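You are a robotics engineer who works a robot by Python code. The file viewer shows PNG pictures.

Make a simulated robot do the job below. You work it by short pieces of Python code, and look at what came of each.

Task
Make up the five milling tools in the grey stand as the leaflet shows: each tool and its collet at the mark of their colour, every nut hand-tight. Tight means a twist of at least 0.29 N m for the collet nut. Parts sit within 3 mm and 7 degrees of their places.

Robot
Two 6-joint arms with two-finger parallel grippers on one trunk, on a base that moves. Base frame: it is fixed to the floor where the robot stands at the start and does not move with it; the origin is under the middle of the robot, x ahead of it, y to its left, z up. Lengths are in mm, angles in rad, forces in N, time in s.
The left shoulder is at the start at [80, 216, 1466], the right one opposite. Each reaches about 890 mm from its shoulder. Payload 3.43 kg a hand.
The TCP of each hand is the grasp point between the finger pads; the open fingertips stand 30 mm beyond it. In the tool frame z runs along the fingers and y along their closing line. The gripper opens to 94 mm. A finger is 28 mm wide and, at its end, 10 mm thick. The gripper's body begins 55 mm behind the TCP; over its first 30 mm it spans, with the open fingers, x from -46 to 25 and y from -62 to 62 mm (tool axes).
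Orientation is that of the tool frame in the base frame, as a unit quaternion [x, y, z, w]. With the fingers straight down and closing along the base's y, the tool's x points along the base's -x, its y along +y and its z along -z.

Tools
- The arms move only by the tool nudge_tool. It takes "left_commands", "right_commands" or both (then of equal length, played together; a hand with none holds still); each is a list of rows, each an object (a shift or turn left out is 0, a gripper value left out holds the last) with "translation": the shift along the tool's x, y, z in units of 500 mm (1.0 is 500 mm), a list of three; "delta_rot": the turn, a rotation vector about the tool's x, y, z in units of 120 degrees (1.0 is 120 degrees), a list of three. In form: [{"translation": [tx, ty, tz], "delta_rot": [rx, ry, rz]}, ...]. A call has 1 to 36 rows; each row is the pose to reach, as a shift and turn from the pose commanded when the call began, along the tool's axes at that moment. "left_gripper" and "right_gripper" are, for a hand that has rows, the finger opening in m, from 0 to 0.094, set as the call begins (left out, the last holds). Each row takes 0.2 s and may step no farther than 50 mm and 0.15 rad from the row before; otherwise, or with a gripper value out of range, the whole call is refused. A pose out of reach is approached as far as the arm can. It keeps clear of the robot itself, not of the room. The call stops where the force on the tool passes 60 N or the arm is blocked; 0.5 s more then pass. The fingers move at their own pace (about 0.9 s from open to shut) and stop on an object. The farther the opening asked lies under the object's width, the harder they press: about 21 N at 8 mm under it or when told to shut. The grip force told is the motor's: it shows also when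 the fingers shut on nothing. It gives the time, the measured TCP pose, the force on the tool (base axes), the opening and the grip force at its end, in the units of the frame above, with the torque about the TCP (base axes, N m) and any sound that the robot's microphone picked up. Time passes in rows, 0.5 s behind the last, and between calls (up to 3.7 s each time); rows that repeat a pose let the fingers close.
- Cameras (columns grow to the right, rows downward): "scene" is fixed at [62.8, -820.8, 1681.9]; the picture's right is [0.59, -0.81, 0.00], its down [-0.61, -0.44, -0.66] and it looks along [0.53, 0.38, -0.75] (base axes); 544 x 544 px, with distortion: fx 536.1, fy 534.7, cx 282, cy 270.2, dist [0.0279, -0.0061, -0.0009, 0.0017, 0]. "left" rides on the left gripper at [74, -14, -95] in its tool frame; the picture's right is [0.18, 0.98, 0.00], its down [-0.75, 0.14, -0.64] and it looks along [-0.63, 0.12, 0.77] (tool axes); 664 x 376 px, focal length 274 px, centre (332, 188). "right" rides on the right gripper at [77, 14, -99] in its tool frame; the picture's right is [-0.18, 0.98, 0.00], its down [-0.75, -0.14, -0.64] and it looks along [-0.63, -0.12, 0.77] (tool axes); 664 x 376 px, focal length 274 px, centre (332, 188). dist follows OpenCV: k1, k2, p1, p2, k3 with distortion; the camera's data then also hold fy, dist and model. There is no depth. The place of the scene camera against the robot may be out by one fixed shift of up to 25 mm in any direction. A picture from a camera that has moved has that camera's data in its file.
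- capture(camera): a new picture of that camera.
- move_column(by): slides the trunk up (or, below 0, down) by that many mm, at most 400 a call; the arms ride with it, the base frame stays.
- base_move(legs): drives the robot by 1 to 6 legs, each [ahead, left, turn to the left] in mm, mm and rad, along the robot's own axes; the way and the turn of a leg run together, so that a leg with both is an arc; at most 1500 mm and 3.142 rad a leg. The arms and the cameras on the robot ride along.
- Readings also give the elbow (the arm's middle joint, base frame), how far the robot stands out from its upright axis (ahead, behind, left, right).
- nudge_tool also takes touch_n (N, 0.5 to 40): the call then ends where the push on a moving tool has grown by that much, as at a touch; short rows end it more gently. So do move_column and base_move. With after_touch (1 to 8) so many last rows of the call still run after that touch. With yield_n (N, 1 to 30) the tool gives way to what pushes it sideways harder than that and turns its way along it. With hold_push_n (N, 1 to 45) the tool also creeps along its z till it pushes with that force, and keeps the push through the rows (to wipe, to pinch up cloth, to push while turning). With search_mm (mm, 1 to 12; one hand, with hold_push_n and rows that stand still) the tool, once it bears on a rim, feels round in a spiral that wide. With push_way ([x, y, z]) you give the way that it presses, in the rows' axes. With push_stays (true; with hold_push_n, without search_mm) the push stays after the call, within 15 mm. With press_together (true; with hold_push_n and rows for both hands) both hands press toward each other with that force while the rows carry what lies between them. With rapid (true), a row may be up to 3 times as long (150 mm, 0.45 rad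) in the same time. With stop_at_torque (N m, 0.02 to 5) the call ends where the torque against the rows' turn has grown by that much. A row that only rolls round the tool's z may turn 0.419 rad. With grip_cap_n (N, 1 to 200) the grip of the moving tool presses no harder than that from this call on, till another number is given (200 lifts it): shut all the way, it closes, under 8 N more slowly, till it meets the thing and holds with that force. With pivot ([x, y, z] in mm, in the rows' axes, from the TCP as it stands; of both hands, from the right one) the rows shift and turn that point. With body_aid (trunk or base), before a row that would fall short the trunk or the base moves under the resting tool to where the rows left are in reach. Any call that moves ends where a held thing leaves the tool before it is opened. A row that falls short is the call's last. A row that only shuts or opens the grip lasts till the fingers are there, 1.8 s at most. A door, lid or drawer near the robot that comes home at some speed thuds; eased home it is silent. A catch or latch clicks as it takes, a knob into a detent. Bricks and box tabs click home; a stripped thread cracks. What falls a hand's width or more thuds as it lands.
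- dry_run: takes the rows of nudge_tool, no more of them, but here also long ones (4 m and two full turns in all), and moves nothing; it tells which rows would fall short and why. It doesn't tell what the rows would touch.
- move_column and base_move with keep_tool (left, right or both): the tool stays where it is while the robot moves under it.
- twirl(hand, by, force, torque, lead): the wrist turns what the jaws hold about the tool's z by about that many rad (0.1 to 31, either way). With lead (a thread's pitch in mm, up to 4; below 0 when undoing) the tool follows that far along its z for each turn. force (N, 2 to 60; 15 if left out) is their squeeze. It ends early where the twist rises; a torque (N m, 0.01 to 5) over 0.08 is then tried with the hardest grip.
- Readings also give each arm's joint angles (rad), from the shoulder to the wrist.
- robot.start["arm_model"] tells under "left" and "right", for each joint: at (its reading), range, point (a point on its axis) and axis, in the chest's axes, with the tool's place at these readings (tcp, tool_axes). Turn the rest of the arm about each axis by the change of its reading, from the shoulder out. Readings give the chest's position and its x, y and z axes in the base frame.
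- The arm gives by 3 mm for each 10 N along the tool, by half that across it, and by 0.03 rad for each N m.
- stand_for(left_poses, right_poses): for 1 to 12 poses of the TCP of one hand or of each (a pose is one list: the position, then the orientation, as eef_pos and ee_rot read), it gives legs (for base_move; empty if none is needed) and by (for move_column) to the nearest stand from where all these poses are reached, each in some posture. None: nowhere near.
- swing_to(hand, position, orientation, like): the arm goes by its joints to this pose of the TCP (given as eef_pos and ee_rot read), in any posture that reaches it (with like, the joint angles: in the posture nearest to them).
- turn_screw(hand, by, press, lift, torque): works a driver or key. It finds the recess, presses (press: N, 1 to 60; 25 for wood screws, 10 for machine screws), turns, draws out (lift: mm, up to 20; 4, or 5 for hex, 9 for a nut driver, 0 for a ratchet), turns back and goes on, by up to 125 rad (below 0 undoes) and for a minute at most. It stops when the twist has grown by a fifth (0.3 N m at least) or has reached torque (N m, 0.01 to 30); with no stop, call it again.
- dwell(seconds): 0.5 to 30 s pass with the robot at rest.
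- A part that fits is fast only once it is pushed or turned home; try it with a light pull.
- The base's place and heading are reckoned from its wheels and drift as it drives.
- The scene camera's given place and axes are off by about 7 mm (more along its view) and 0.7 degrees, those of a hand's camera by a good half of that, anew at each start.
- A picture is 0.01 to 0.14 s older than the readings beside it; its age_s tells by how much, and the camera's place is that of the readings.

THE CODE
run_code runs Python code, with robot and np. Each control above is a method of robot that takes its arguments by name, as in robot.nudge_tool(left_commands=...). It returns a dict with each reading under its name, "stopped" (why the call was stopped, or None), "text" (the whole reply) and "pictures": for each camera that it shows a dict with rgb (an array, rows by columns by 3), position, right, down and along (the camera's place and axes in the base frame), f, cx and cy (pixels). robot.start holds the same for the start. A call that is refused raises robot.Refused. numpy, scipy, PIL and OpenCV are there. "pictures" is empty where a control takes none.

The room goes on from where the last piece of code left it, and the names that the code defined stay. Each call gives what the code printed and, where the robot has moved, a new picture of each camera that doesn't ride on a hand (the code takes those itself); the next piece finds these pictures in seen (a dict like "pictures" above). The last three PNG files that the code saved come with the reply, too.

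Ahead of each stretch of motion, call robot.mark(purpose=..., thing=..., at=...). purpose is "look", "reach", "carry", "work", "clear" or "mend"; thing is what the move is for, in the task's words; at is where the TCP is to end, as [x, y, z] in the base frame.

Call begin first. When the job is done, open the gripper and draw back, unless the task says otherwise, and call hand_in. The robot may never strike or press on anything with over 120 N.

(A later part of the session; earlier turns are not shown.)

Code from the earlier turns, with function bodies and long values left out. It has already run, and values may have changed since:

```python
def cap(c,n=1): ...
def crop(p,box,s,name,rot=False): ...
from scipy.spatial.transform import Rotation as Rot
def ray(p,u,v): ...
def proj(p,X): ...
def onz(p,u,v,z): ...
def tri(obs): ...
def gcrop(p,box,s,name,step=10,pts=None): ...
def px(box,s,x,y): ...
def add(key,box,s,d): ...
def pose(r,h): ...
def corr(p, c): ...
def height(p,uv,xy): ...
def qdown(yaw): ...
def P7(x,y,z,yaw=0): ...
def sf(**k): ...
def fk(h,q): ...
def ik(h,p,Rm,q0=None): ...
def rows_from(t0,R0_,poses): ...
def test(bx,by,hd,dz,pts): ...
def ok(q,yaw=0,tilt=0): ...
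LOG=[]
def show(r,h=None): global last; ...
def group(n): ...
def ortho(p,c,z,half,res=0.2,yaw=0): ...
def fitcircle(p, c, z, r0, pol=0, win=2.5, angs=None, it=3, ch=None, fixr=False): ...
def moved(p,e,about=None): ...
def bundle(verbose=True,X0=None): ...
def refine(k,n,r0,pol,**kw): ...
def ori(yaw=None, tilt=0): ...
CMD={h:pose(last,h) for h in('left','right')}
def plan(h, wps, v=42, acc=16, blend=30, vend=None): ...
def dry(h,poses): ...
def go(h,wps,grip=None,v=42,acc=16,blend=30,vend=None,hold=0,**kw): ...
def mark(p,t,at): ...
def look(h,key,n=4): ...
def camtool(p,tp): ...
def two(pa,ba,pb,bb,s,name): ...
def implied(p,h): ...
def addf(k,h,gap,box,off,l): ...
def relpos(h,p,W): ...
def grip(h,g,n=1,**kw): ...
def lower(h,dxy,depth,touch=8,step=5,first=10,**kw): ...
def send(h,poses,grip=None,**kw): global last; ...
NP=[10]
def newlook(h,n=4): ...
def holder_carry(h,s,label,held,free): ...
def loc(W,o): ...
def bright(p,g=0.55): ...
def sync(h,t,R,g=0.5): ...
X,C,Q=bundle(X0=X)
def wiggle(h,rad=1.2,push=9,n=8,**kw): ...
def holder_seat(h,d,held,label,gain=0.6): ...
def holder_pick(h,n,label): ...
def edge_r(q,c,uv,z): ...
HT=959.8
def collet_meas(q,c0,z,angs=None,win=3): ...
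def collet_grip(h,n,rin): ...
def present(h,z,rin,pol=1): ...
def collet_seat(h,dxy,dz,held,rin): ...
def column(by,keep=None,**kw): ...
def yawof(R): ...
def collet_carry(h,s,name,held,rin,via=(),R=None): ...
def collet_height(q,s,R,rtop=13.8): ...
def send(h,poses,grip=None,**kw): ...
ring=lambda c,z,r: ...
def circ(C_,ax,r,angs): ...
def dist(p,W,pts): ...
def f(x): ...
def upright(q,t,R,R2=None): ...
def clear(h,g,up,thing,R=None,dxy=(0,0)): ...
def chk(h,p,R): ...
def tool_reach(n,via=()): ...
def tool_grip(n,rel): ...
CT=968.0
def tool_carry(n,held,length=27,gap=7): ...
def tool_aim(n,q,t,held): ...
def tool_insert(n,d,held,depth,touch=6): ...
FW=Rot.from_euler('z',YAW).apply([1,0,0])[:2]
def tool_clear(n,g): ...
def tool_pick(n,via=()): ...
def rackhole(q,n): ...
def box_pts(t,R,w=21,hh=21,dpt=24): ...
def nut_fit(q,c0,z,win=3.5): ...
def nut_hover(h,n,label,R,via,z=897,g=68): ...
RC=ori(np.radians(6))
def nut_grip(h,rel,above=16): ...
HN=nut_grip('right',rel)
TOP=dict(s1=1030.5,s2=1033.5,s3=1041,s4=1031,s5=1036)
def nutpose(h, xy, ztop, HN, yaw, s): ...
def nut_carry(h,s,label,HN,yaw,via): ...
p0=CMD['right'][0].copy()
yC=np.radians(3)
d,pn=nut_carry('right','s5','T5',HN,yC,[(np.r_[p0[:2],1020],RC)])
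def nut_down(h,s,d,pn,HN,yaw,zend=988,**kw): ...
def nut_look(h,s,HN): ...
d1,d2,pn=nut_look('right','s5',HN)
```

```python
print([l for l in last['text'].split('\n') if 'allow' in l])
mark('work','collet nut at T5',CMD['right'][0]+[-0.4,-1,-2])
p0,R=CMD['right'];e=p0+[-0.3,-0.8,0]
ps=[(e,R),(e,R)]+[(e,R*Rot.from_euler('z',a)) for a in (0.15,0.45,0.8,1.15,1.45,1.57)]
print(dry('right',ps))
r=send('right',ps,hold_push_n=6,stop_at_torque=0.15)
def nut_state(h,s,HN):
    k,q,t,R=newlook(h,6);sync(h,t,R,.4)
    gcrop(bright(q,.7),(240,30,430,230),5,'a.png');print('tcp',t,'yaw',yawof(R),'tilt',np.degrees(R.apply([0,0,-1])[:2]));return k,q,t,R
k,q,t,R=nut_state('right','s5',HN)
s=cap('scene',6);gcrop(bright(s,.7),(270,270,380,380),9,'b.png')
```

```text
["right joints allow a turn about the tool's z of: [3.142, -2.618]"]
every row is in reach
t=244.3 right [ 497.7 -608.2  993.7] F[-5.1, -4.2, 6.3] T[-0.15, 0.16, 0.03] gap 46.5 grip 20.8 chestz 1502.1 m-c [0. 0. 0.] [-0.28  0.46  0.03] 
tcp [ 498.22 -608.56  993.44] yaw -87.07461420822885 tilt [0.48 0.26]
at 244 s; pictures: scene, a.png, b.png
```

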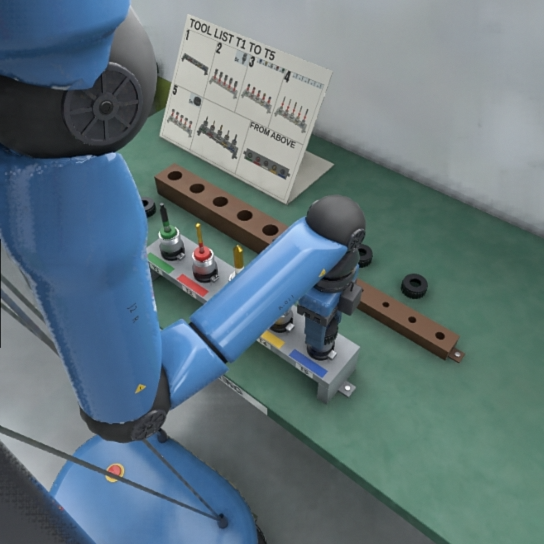

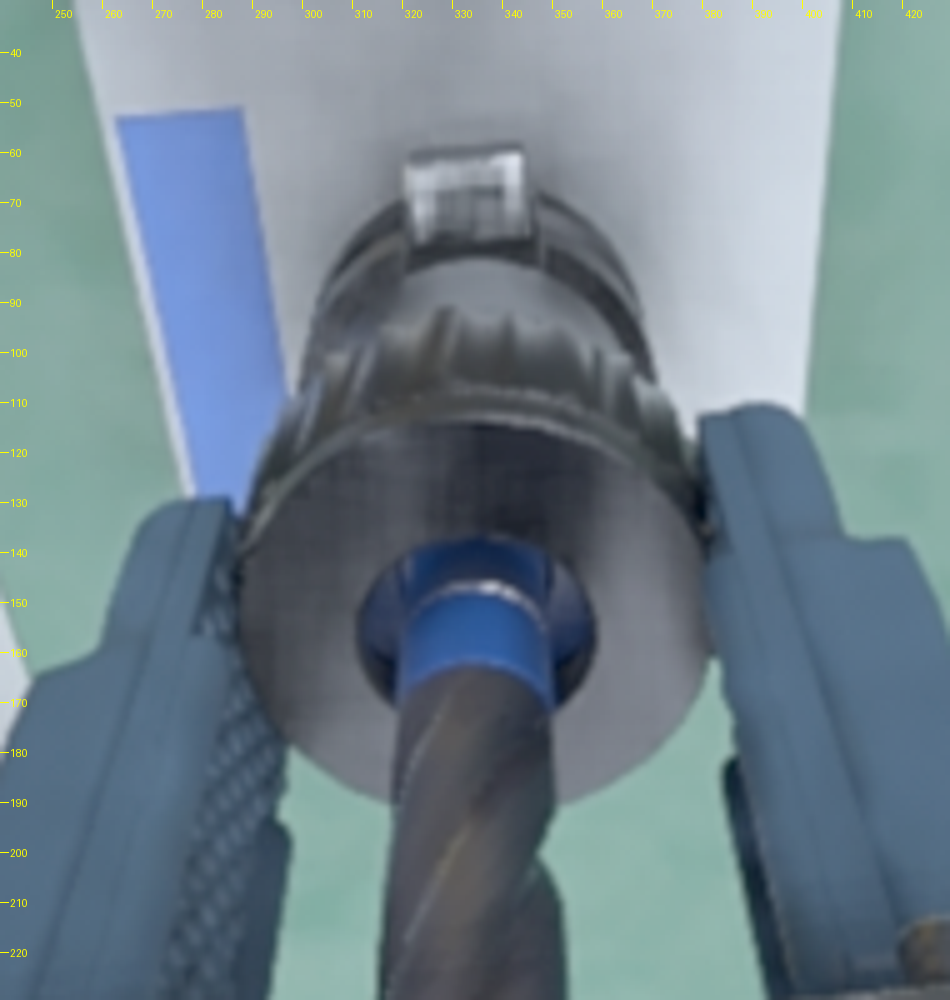

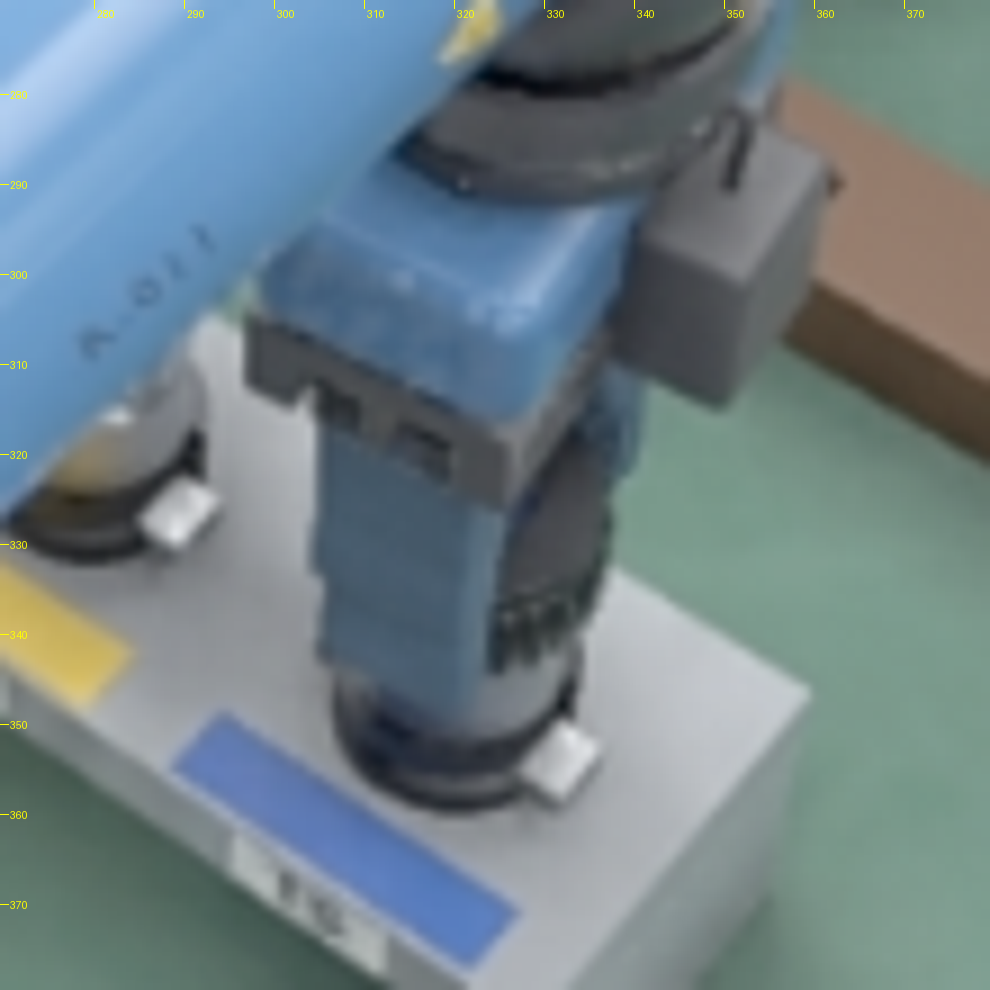

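```python
def twirl(h,by,lead,torque=0.42,force=15):
    global last
    r=robot.twirl(hand=h,by=by,force=force,torque=torque,lead=lead);LOG.append(r);last=r;CMD[h]=pose(r,h)
    known=('t:','left_','right_','trunk travel','robot x','stands out','chest')
    print(f"t={r['t']} {pose(r,h)[0]} yaw {yawof(pose(r,h)[1]):.1f} F{r[h+'_wrist_force']} T{r[h+'_ft_torque']} gap {r[h+'_finger_gap']} grip {r[h+'_grasp_force']}",' | '.join(l for l in r['text'].split('\n') if l and not l.startswith(known)))
    return r
def nut_height(h,s,z0):
    k,q,t,R=newlook(h,6);sync(h,t,R,.4)
    az=np.degrees(np.arctan2(*(q['position'][:2]-X[s][:2])[::-1]))
    cn=fitcircle(q,t,z0,23.2,0,win=2.5,angs=az+np.r_[np.arange(-60,61,4),np.arange(120,161,4),np.arange(200,241,4)])
    zs=q['position'][2]-(q['position'][2]-z0)*23.15/cn[1]
    uv=proj(q,cn[0])[0];print('tcp',t,'nut top by size',zs,'rel',onz(q,*uv,zs)-t,'by axis',height(q,uv,t)[2],cn[1:])
    gcrop(bright(q,.7),(240,30,430,230),5,'a.png',pts=proj(q,ring(cn[0],z0,cn[1])));return q,t,R
q,t,R=nut_height('right','s5',979)
r=twirl('right',9.4,2.0)
q,t,R=nut_height('right','s5',976.5)
s=cap('scene',6);gcrop(bright(s,.7),(270,270,380,380),9,'b.png')
```

```text
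tcp [ 498.22 -608.56  993.44] nut top by size 978.912899745409 rel [ -0.61   1.02 -14.53] by axis 977.5584749897315 (np.float64(23.131826186844982), 0.14545024853222088, 49)
t=282.7 [ 497.7 -608.1  990.5] yaw -86.4 F[0.8, 0.1, -0.1] T[0.01, 0.01, 0.01] gap 70.7 grip 0.2 fingers rolled: 9.407 | strokes: 4
tcp [ 498.54 -607.33  990.63] nut top by size 974.5018466087218 rel [ -0.25  -1.95 -16.13] by axis 977.3928589145281 (np.float64(22.741824530703276), 0.08031496470007937, 47)
at 283 s; pictures: scene, a.png, b.png
```

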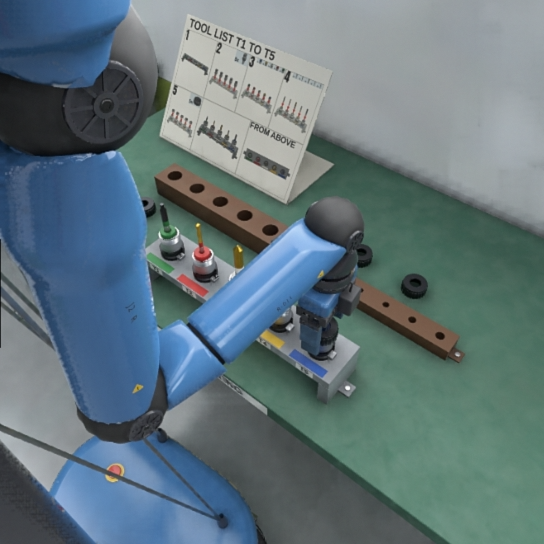

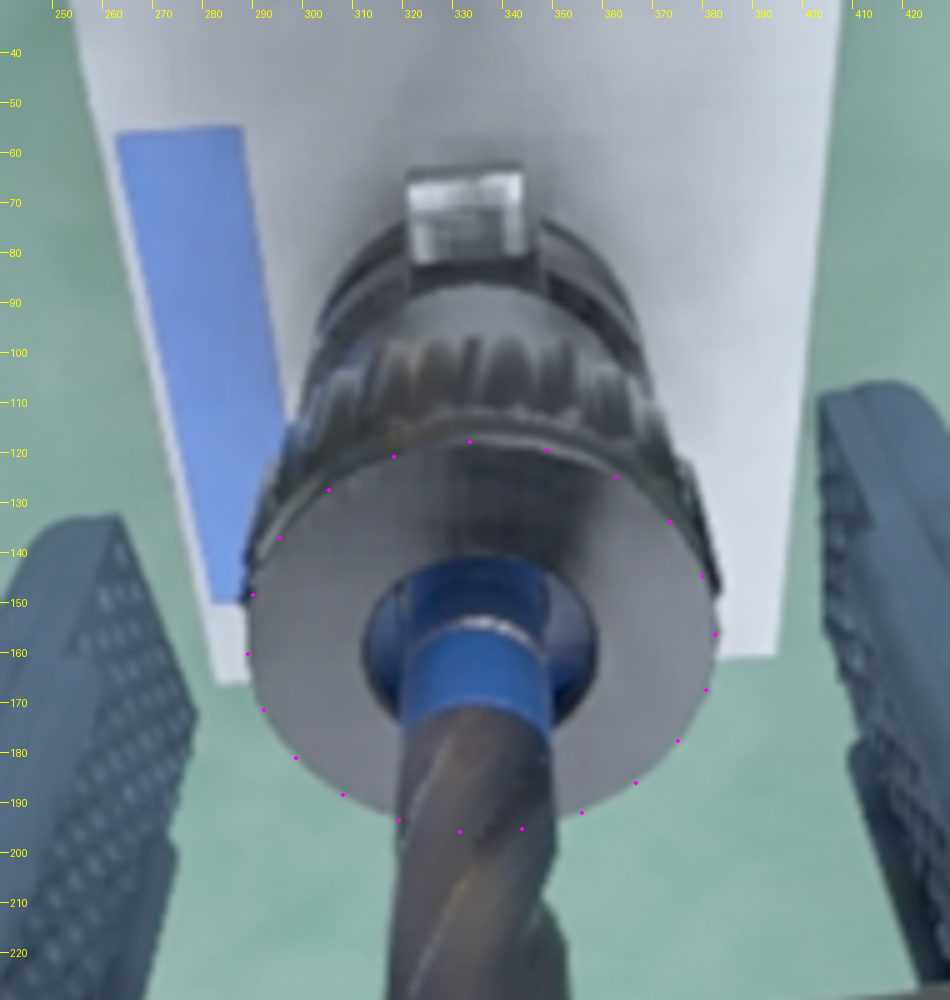

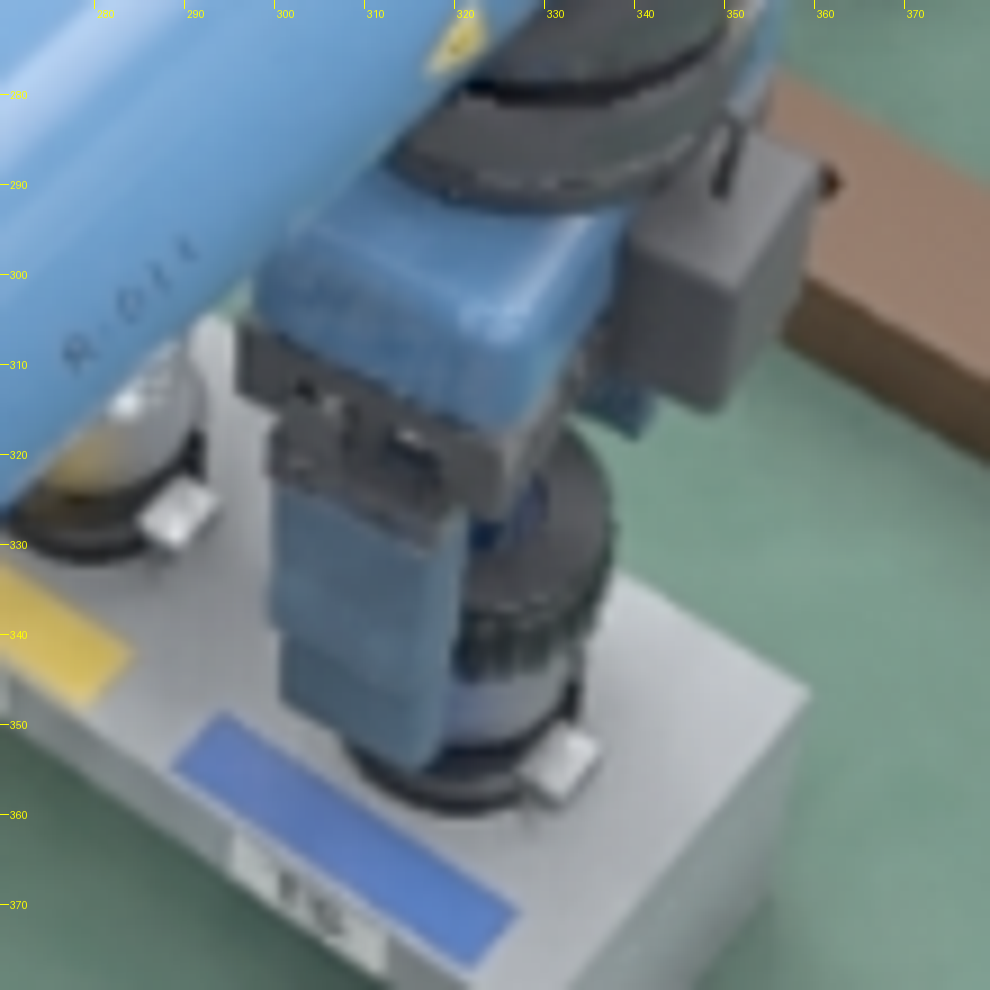

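```python
ks=['R'+str(NP[0]-1),'R'+str(NP[0])]
def edges(p,u=334):
    col=p['rgb'][:,u-2:u+3].astype(float).mean(1);return col
for k_ in ks:
    q_=Q[k_];col=edges(q_);g=np.linalg.norm(np.gradient(col,axis=0),axis=1)
    pk=[v for v in range(55,200) if g[v]>g[v-1] and g[v]>=g[v+1] and g[v]>3.5]
    print(k_,[(round(v+0.5*(g[v-1]-g[v+1])/(g[v-1]-2*g[v]+g[v+1]),1),int(g[v])) for v in pk])
two(bright(Q[ks[0]],.6),(300,55,370,200),bright(Q[ks[1]],.6),(300,55,370,200),8,'a.png')
```

```text
R103 [(np.float64(58.4), 24), (np.float64(61.4), 38), (np.float64(66.7), 38), (np.float64(73.2), 11), (np.float64(77.6), 22), (np.float64(81.2), 53), (np.float64(94.8), 18), (np.float64(106.0), 17), (np.float64(108.8), 14), (np.float64(112.1), 17), (np.float64(114.0), 36), (np.float64(137.2), 9), (np.float64(145.8), 54), (np.float64(148.1), 39), (np.float64(162.3), 29), (np.float64(194.5), 5)]
R104 [(np.float64(56.7), 9), (np.float64(62.0), 17), (np.float64(65.1), 40), (np.float64(68.3), 12), (np.float64(70.7), 28), (np.float64(74.2), 3), (np.float64(77.3), 14), (np.float64(81.5), 17), (np.float64(86.5), 45), (np.float64(96.9), 28), (np.float64(104.6), 4), (np.float64(110.8), 17), (np.float64(113.1), 17), (np.float64(115.9), 17), (np.float64(118.3), 23), (np.float64(125.1), 4), (np.float64(133.7), 3), (np.float64(139.1), 7), (np.float64(141.0), 13), (np.float64(152.9), 68), (np.float64(155.1), 48), (np.float64(170.2), 32)]
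at 283 s; pictures: a.png
```

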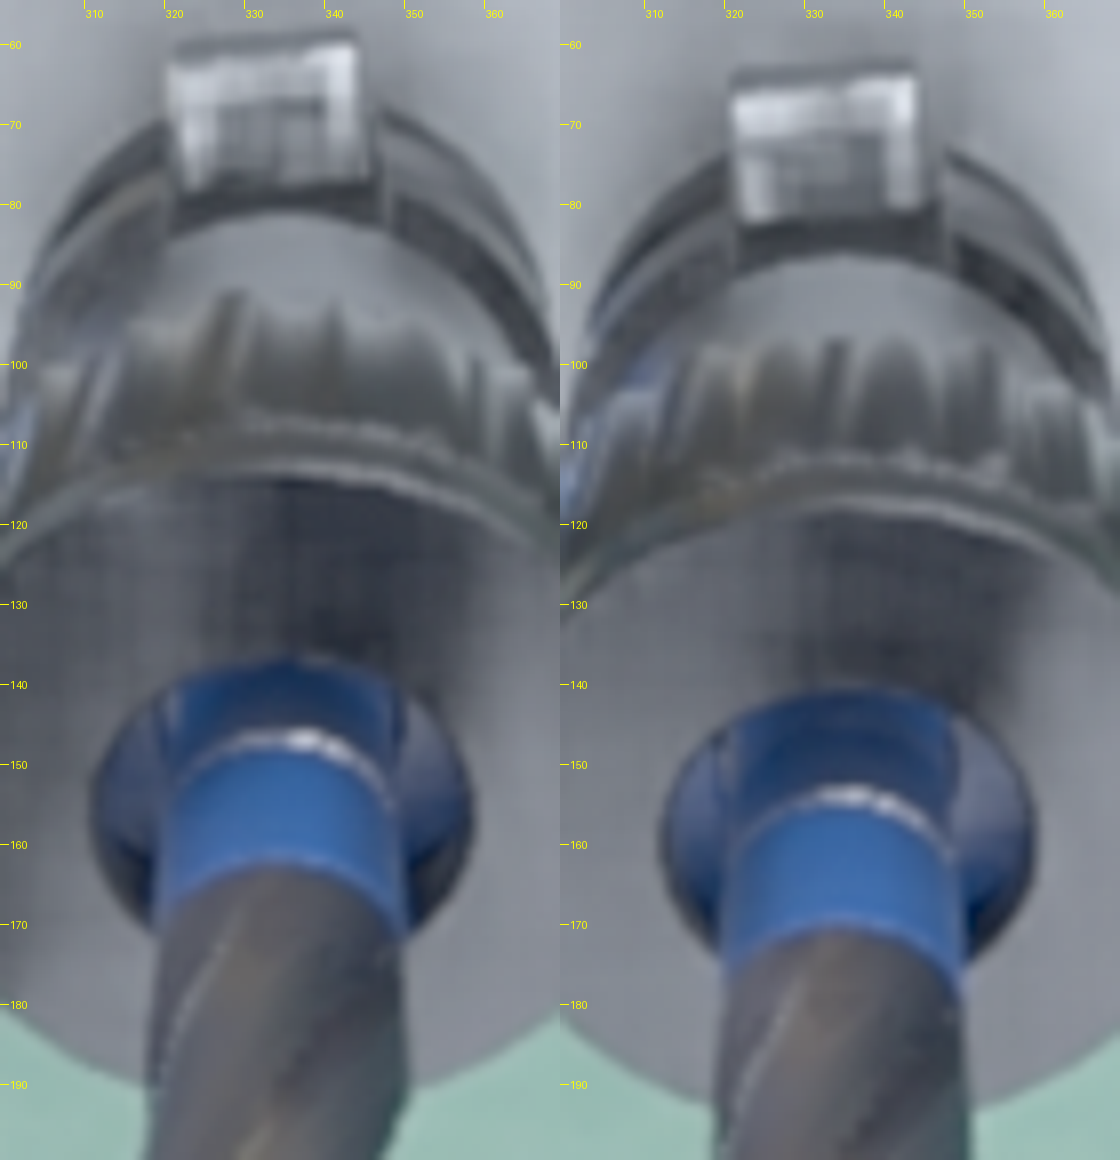

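```python
r=twirl('right',14,2.0,torque=0.42,force=18)
q,t,R=nut_height('right','s5',973.5)
s=cap('scene',6);gcrop(bright(s,.7),(270,270,380,380),9,'b.png')
```

```text
t=341.5 [ 498.2 -607.7  987.7] yaw 11.3 F[-0.2, 0.2, -0.2] T[0.01, 0.0, 0.0] gap 70.7 grip 0.1 fingers rolled: 13.998 | strokes: 6
tcp [ 496.72 -606.4   987.12] nut top by size 972.6667477403295 rel [  0.13   0.32 -14.45] by axis 972.8818650788506 (np.float64(22.977238298315367), 0.1017652784066172, 44)
at 342 s; pictures: scene, a.png, b.png
```

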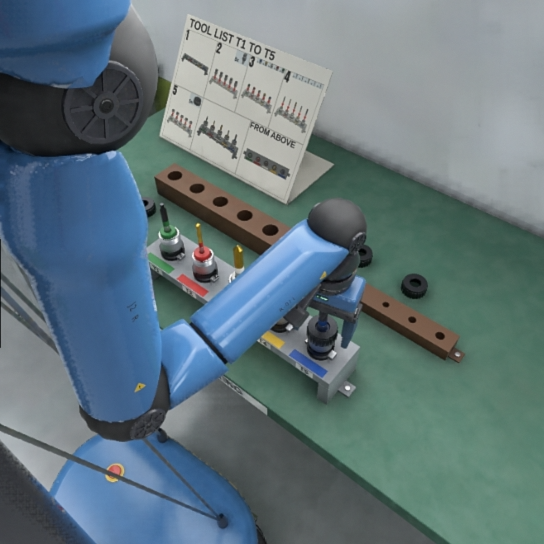

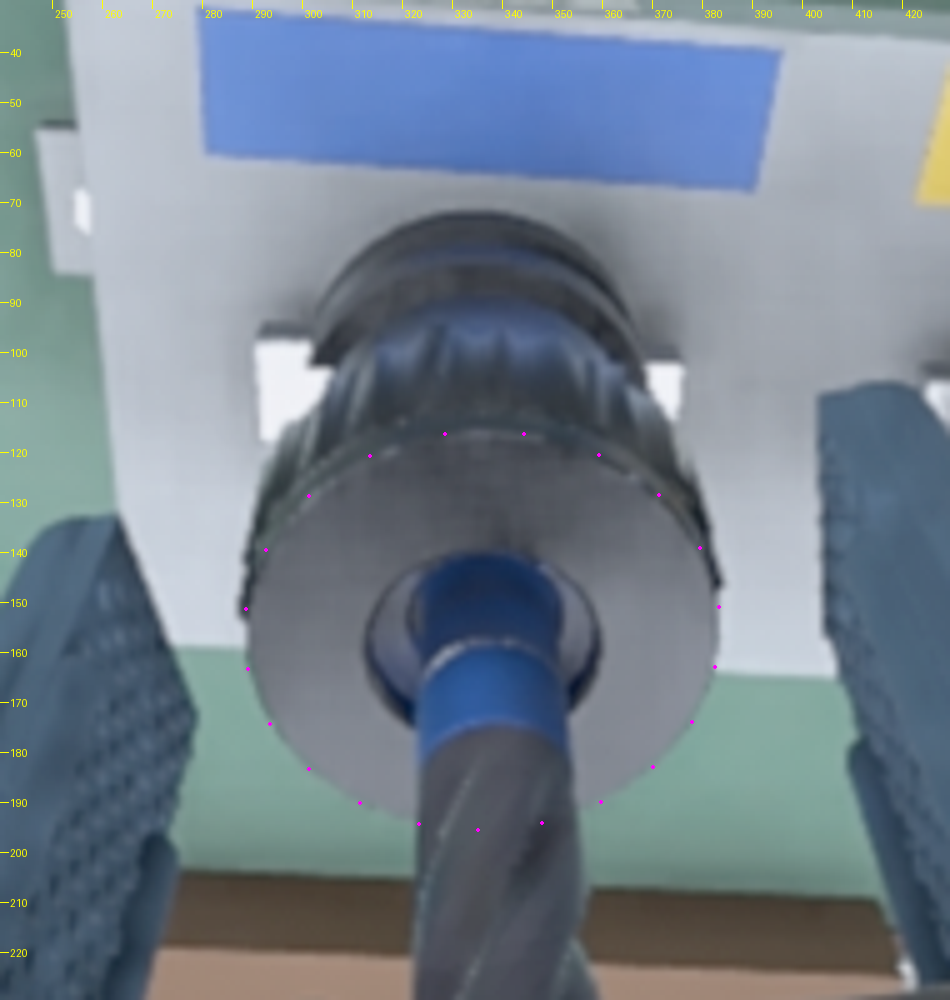

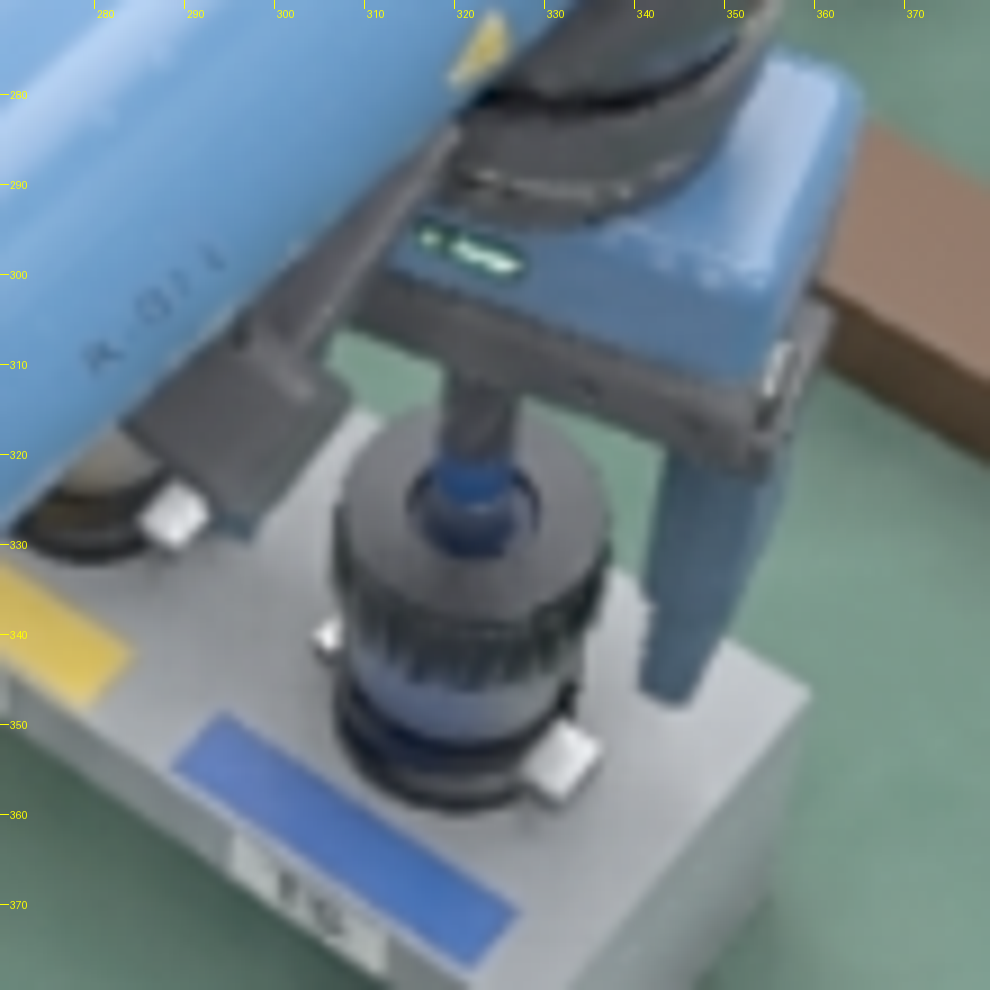

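```python
r=twirl('right',7,2.0,torque=0.42,force=18)
q,t,R=nut_height('right','s5',971.5)
s=cap('scene',6);gcrop(bright(s,.7),(270,270,380,380),9,'b.png')
```

```text
t=372.4 [ 496.7 -607.8  989.9] yaw -29.6 F[-0.2, 0.2, 0.3] T[0.01, 0.0, 0.0] gap 71.1 grip 0.0 fingers rolled: 6.999 | strokes: 4
tcp [ 498.15 -606.54  989.85] nut top by size 972.2277985204696 rel [ -0.     0.29 -17.62] by axis 971.9440955846433 (np.float64(23.295183093251207), 0.20549855056247424, 49)
at 372 s; pictures: scene, a.png, b.png
```

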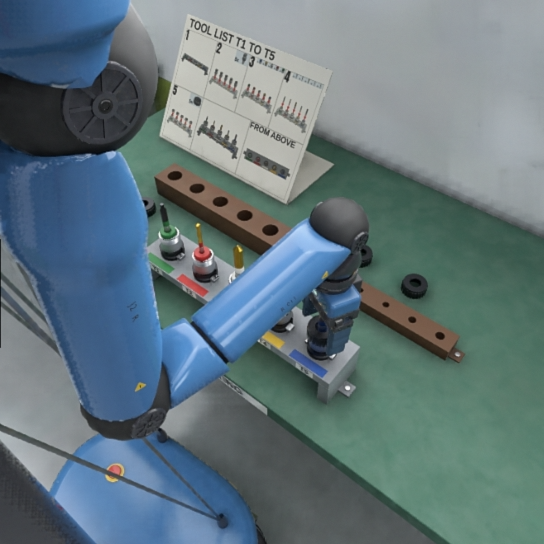

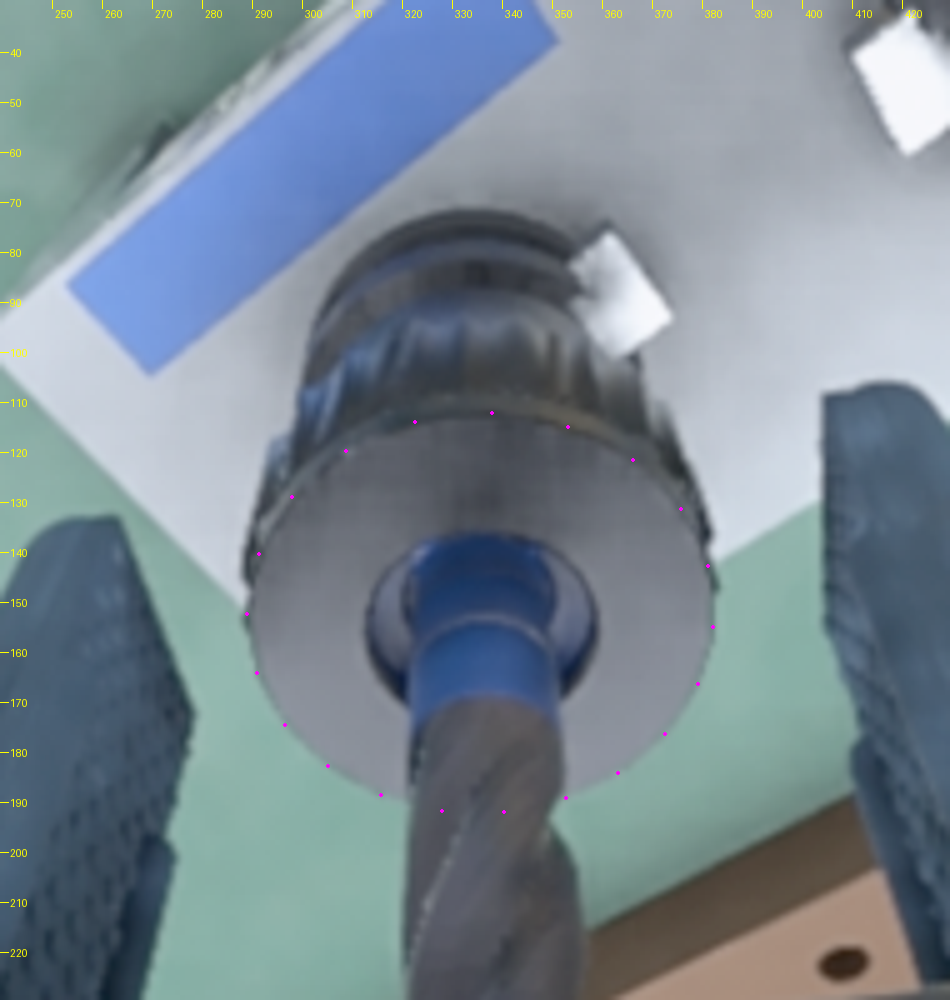

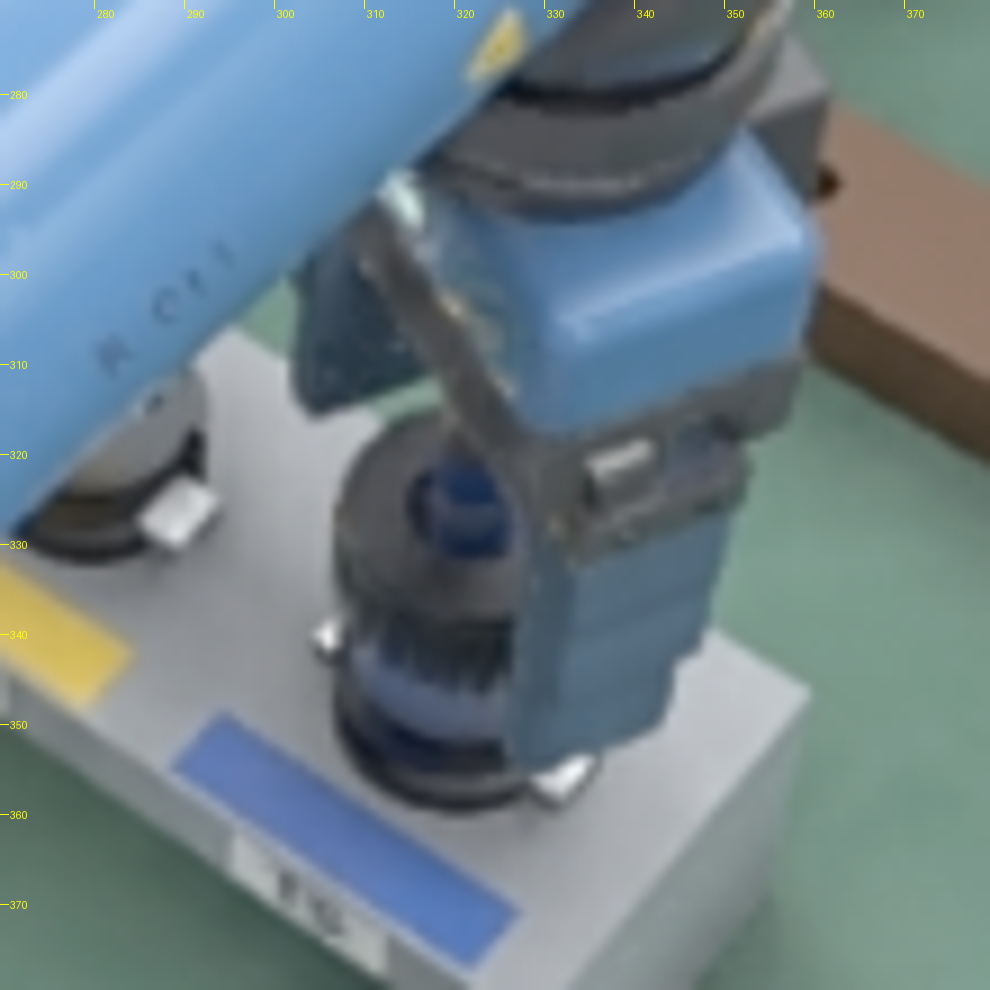

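```python
k,q,t,R=newlook('right',6)
gcrop(bright(q,.7),(240,30,430,230),5,'a.png');print(t,yawof(R),np.degrees(R.apply([0,0,-1])[:2]))
from PIL import Image
s=cap('scene',6);Image.fromarray(s['rgb']).resize((1088,1088),Image.LANCZOS).save('b.png')
Image.fromarray(q['rgb']).resize((1328,752),Image.LANCZOS).save('c.png')
print(CMD['right'][0],yawof(CMD['right'][1]), HN)
```

```text
[ 498.15 -606.54  989.85] -29.692497034936732 [ 0.28 -1.59]
[ 497.28 -607.3   989.88] -29.66325373408933 [ 1.13  0.03 14.15]
at 372 s; pictures: a.png, b.png, c.png
```

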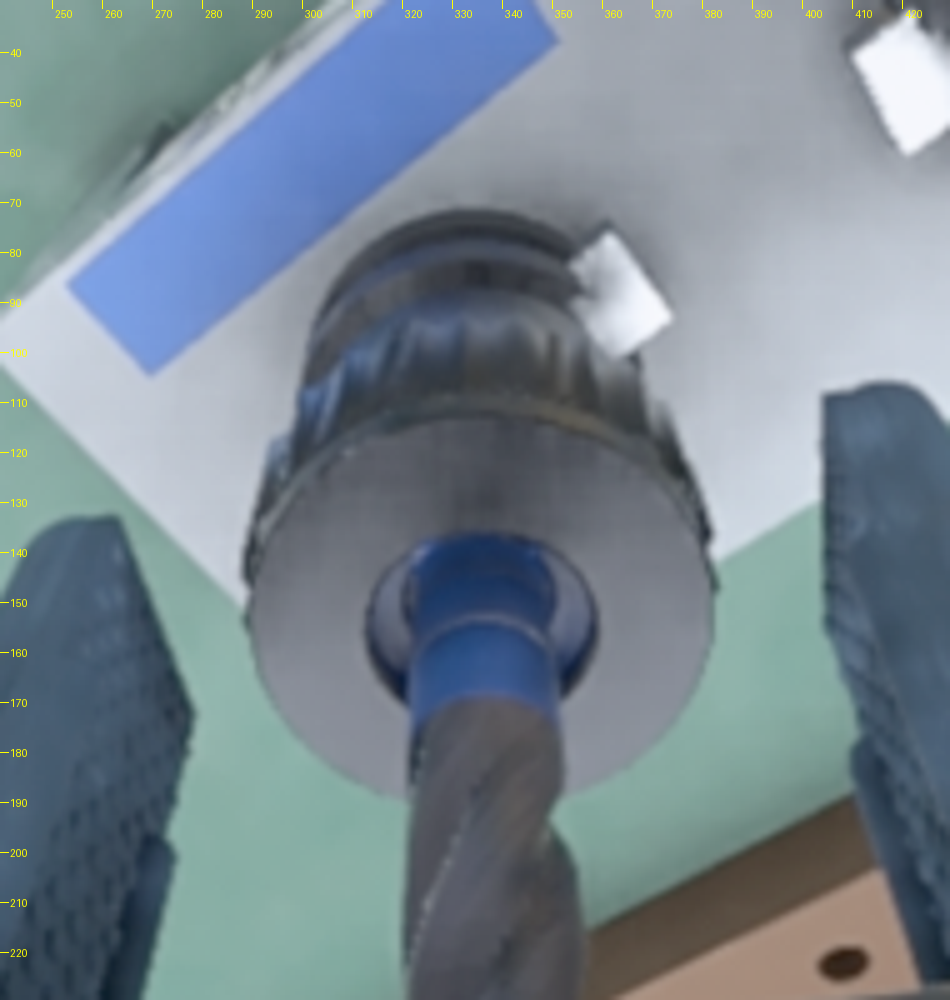

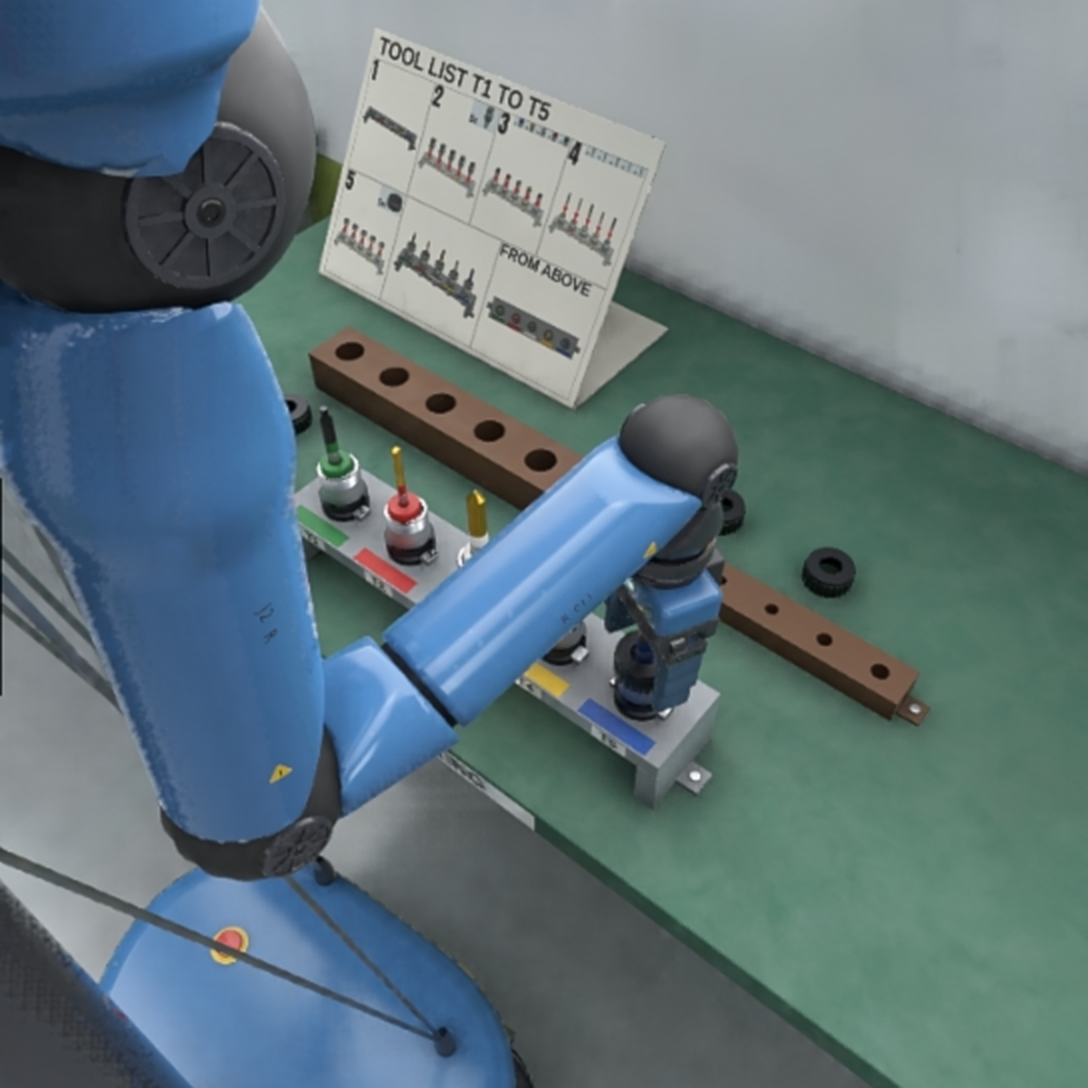

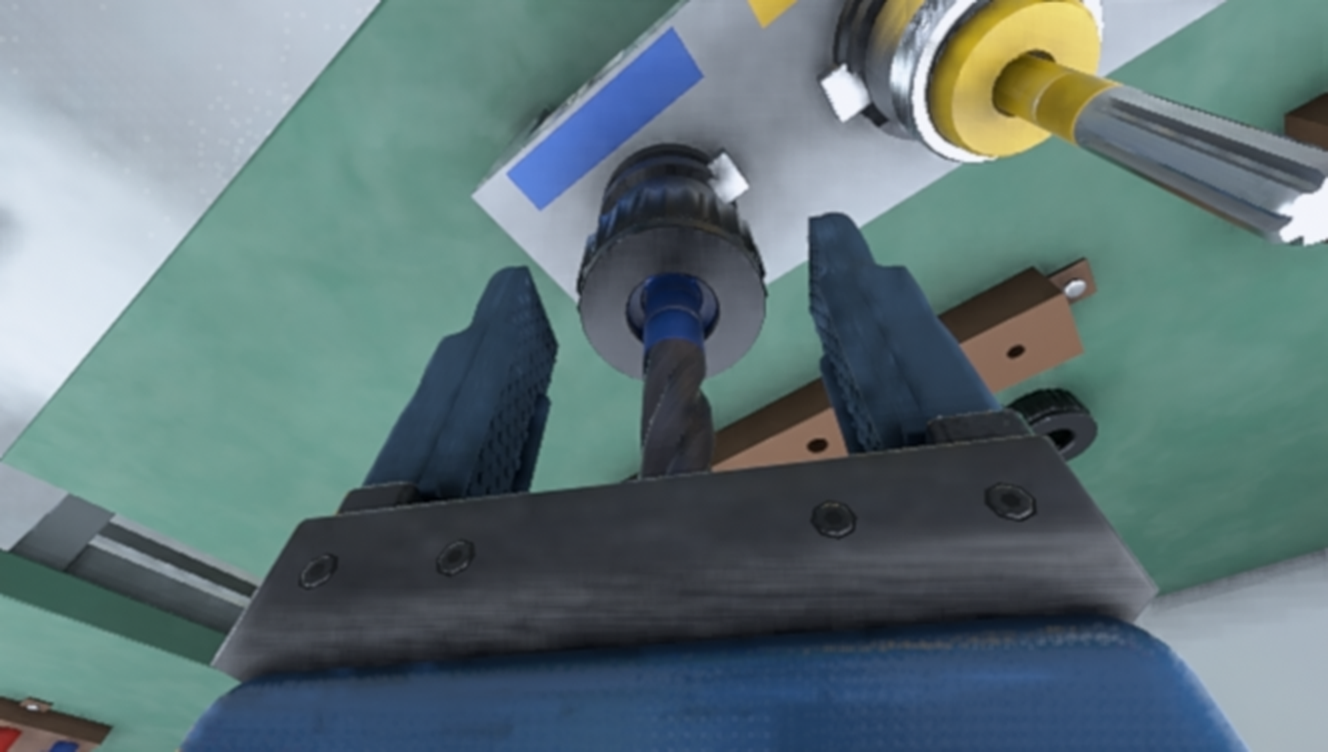

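```python
q,t,R=nut_height('right','s5',972.2)
az=np.degrees(np.arctan2(*(q['position'][:2]-X['s5'][:2])[::-1]))
cf=fitcircle(q,X['s5'],907.5,23,1,angs=np.arange(-42,43,3)+az,fixr=True,win=4);print(cf[0]-t,cf[1:])
print(robot.start['arm_model']['right'])
for r in LOG[-6:]: print(r['text'].split('chest axes')[1][60:], r['right_ft_torque'], r['right_wrist_force'], r['right_eef_pos'])
```

```text
tcp [ 498.15 -606.54  989.85] nut top by size 972.3032305317812 rel [ -0.04   0.32 -17.54] by axis 971.9440990214962 (np.float64(23.17060608192309), 0.20013968620155964, 48)
[  0.6   -0.03 -82.35] (23, 0.049972655658852005, 28)
{'at': [0.57317, -0.0644, 0.0, 2.07764, -0.00017, -2.0101, -0.57317], 'range': [[-1.8675, 1.8675], [-1.15192, 2.16421], [0.0, 0.0], [0.03491, 2.56563], [-2.86234, 2.86234], [-2.00713, 2.00713], [-3.00197, 3.00197]], 'point': [[79.7, -215.5, 102.1], [79.7, -215.5, 0.2], [73.8, -211.7, -108.3], [91.2, -222.9, -363.8], [181.7, -281.3, -353.7], [345.6, -387.1, -261.2], [345.8, -387.3, -331.2]], 'axis': [[0.0002, -0.0001, -1.0], [-0.5423, -0.8402, 0.0], [0.0, 0.0, 0.0], [-0.5423, -0.8402, 0.0], [0.7592, -0.49, 0.4283], [-0.5423, -0.8402, 0.0], [0.0028, -0.0019, -1.0]], 'slides': [False, False, False, False, False, False, False], 'tcp': [346.2, -387.5, -466.2], 'tool_axes': [[-1.0, 0.0, -0.0028], [0.0, 1.0, -0.0019], [0.0028, -0.0019, -1.0]]}
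-0.0001, 1.0]] [-0.02, 0.02, -0.04] [0.2, 0.0, -1.3] [501.4, -608.2, 1002.5]
-0.0002, 1.0]]
stopped in row 4 (right hand): the force on the tool changed by as much as was asked; the commanded pose now lies on the row's line, as far along as the tool got [0.03, -0.02, 0.02] [0.4, 0.7, -2.2] [499.9, -607.1, 995.6]
-0.0004, 1.0]] [-0.15, 0.16, 0.03] [-5.1, -4.2, 6.3] [497.7, -608.2, 993.7]
 0.0001, 1.0]]
fingers rolled: 9.407
strokes: 4 [0.01, 0.01, 0.01] [0.8, 0.1, -0.1] [497.7, -608.1, 990.5]
, 1.0]]
fingers rolled: 13.998
strokes: 6 [0.01, 0.0, 0.0] [-0.2, 0.2, -0.2] [498.2, -607.7, 987.7]
, 1.0]]
fingers rolled: 6.999
strokes: 4 [0.01, 0.0, 0.0] [-0.2, 0.2, 0.3] [496.7, -607.8, 989.9]
at 372 s; pictures: a.png
```

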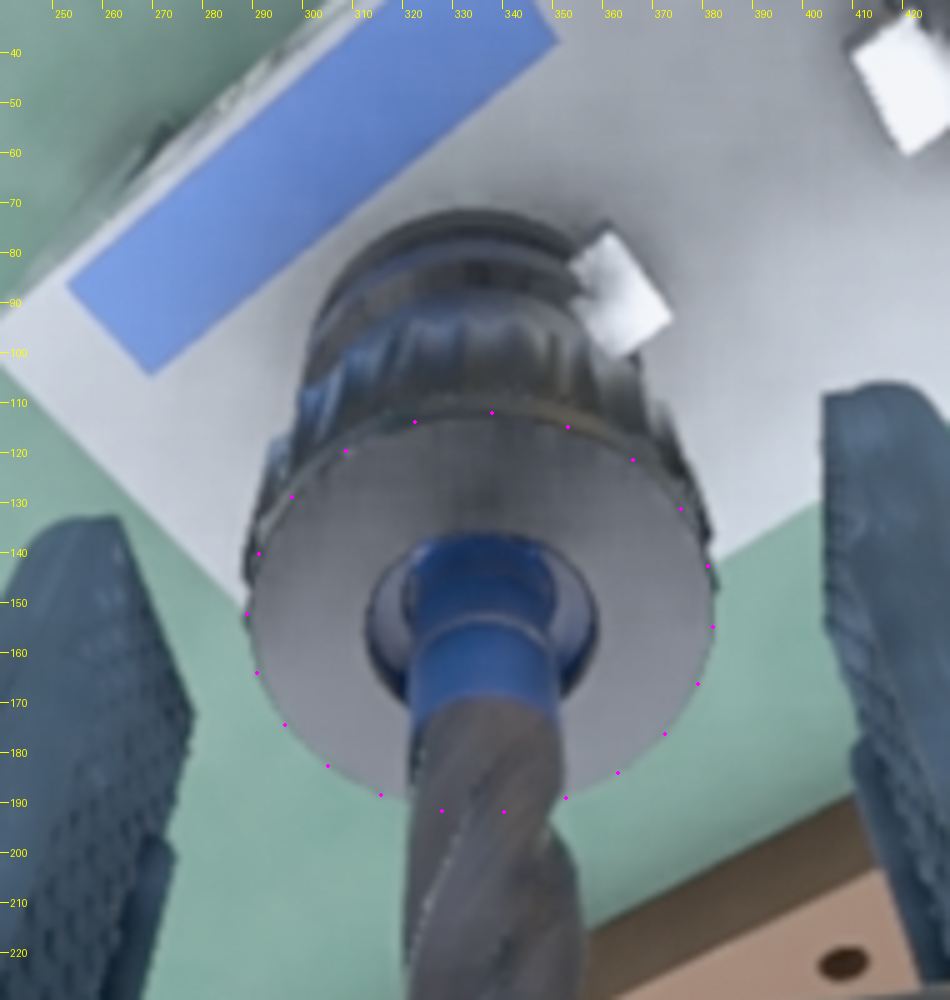

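```python
h='right'
p0,R0=CMD[h];y0=np.radians(yawof(R0))
e=p0+[0.1,0.3,-3.5];Rv=ori(y0,0)
mark('work','collet nut of T5',e)
r=send(h,[(e,Rv)]*5,grip=36)
k,q1,t1,R1=newlook(h,6);gcrop(bright(q1,.7),(240,30,430,230),5,'a.png');print(t1,yawof(R1),np.degrees(R1.apply([0,0,-1])[:2]))
```

```text
t=373.5 right [ 498.2 -607.4  987.9] F[-0.9, 1.7, 0.4] T[-0.01, -0.05, 0.02] gap 46.9 grip 20.7 chestz 1501.7 m-c [ 0.47 -0.7   1.53] [ 0.22 -0.06  0.02] 
[ 498.61 -605.6   988.16] -29.679905012421127 [ 0.09 -0.28]
at 374 s; pictures: scene, a.png
```

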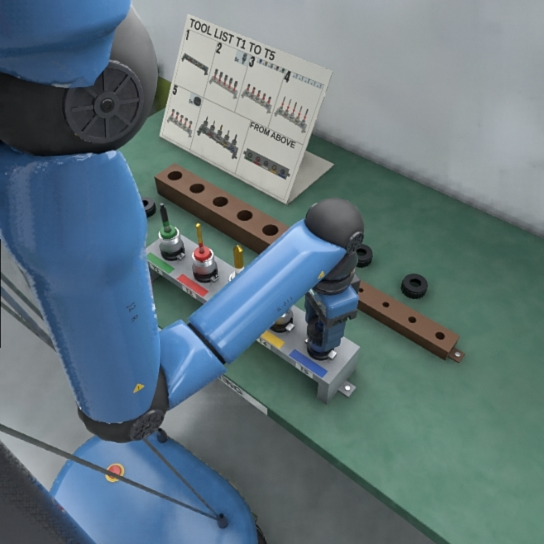

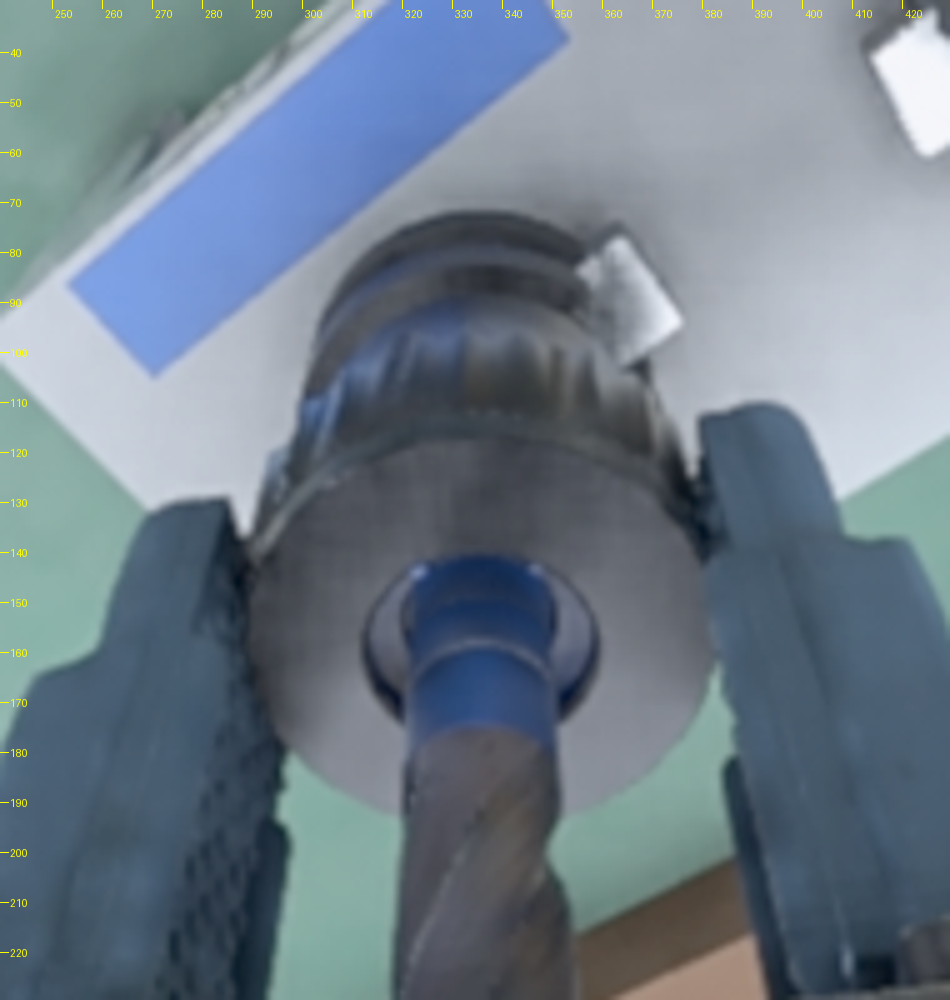

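```python
def roll(h,ang,step,dz=0,dxy=(0,0),**kw):
    p0,R=CMD[h];n=int(np.ceil(abs(ang)/step))
    ps=[(p0+np.r_[dxy[0],dxy[1],dz]*i/n,R*Rot.from_euler('z',ang*i/n)) for i in range(1,n+1)]
    r=send(h,ps,**kw)
    if r['stopped'] is not None: CMD[h]=(CMD[h][0],ori(np.radians(yawof(pose(r,h)[1])),0))
    print('  yaw',round(yawof(pose(r,h)[1]),1),'j7',r[h+'_joint angles'][-1],'stopped',r['stopped']);return r
r=roll(h,0.6,0.04,stop_at_torque=0.4)
k,q2,t2,R2=newlook(h,6);gcrop(bright(q2,.7),(240,30,430,230),5,'a.png');print(t2,yawof(R2),np.degrees(R2.apply([0,0,-1])[:2]))
```

```text
t=375.4 right [ 497.7 -607.1  987.7] F[0.6, 0.5, 1.4] T[0.0, -0.08, -0.06] gap 46.5 grip 21.1 chestz 1501.8 m-c [-0.03 -0.4   1.33] [ 0.14  0.08 -8.14] stopped in row 5 (right hand): the torque grew by the amount asked; the commanded pose is now the measured one
  yaw -37.8 j7 0.428 stopped stopped in row 5 (right hand): the torque grew by the amount asked; the commanded pose is now the measured one
[ 498.09 -607.11  987.4 ] -37.888420282922844 [ 0.17 -0.24]
at 375 s; pictures: scene, a.png
```

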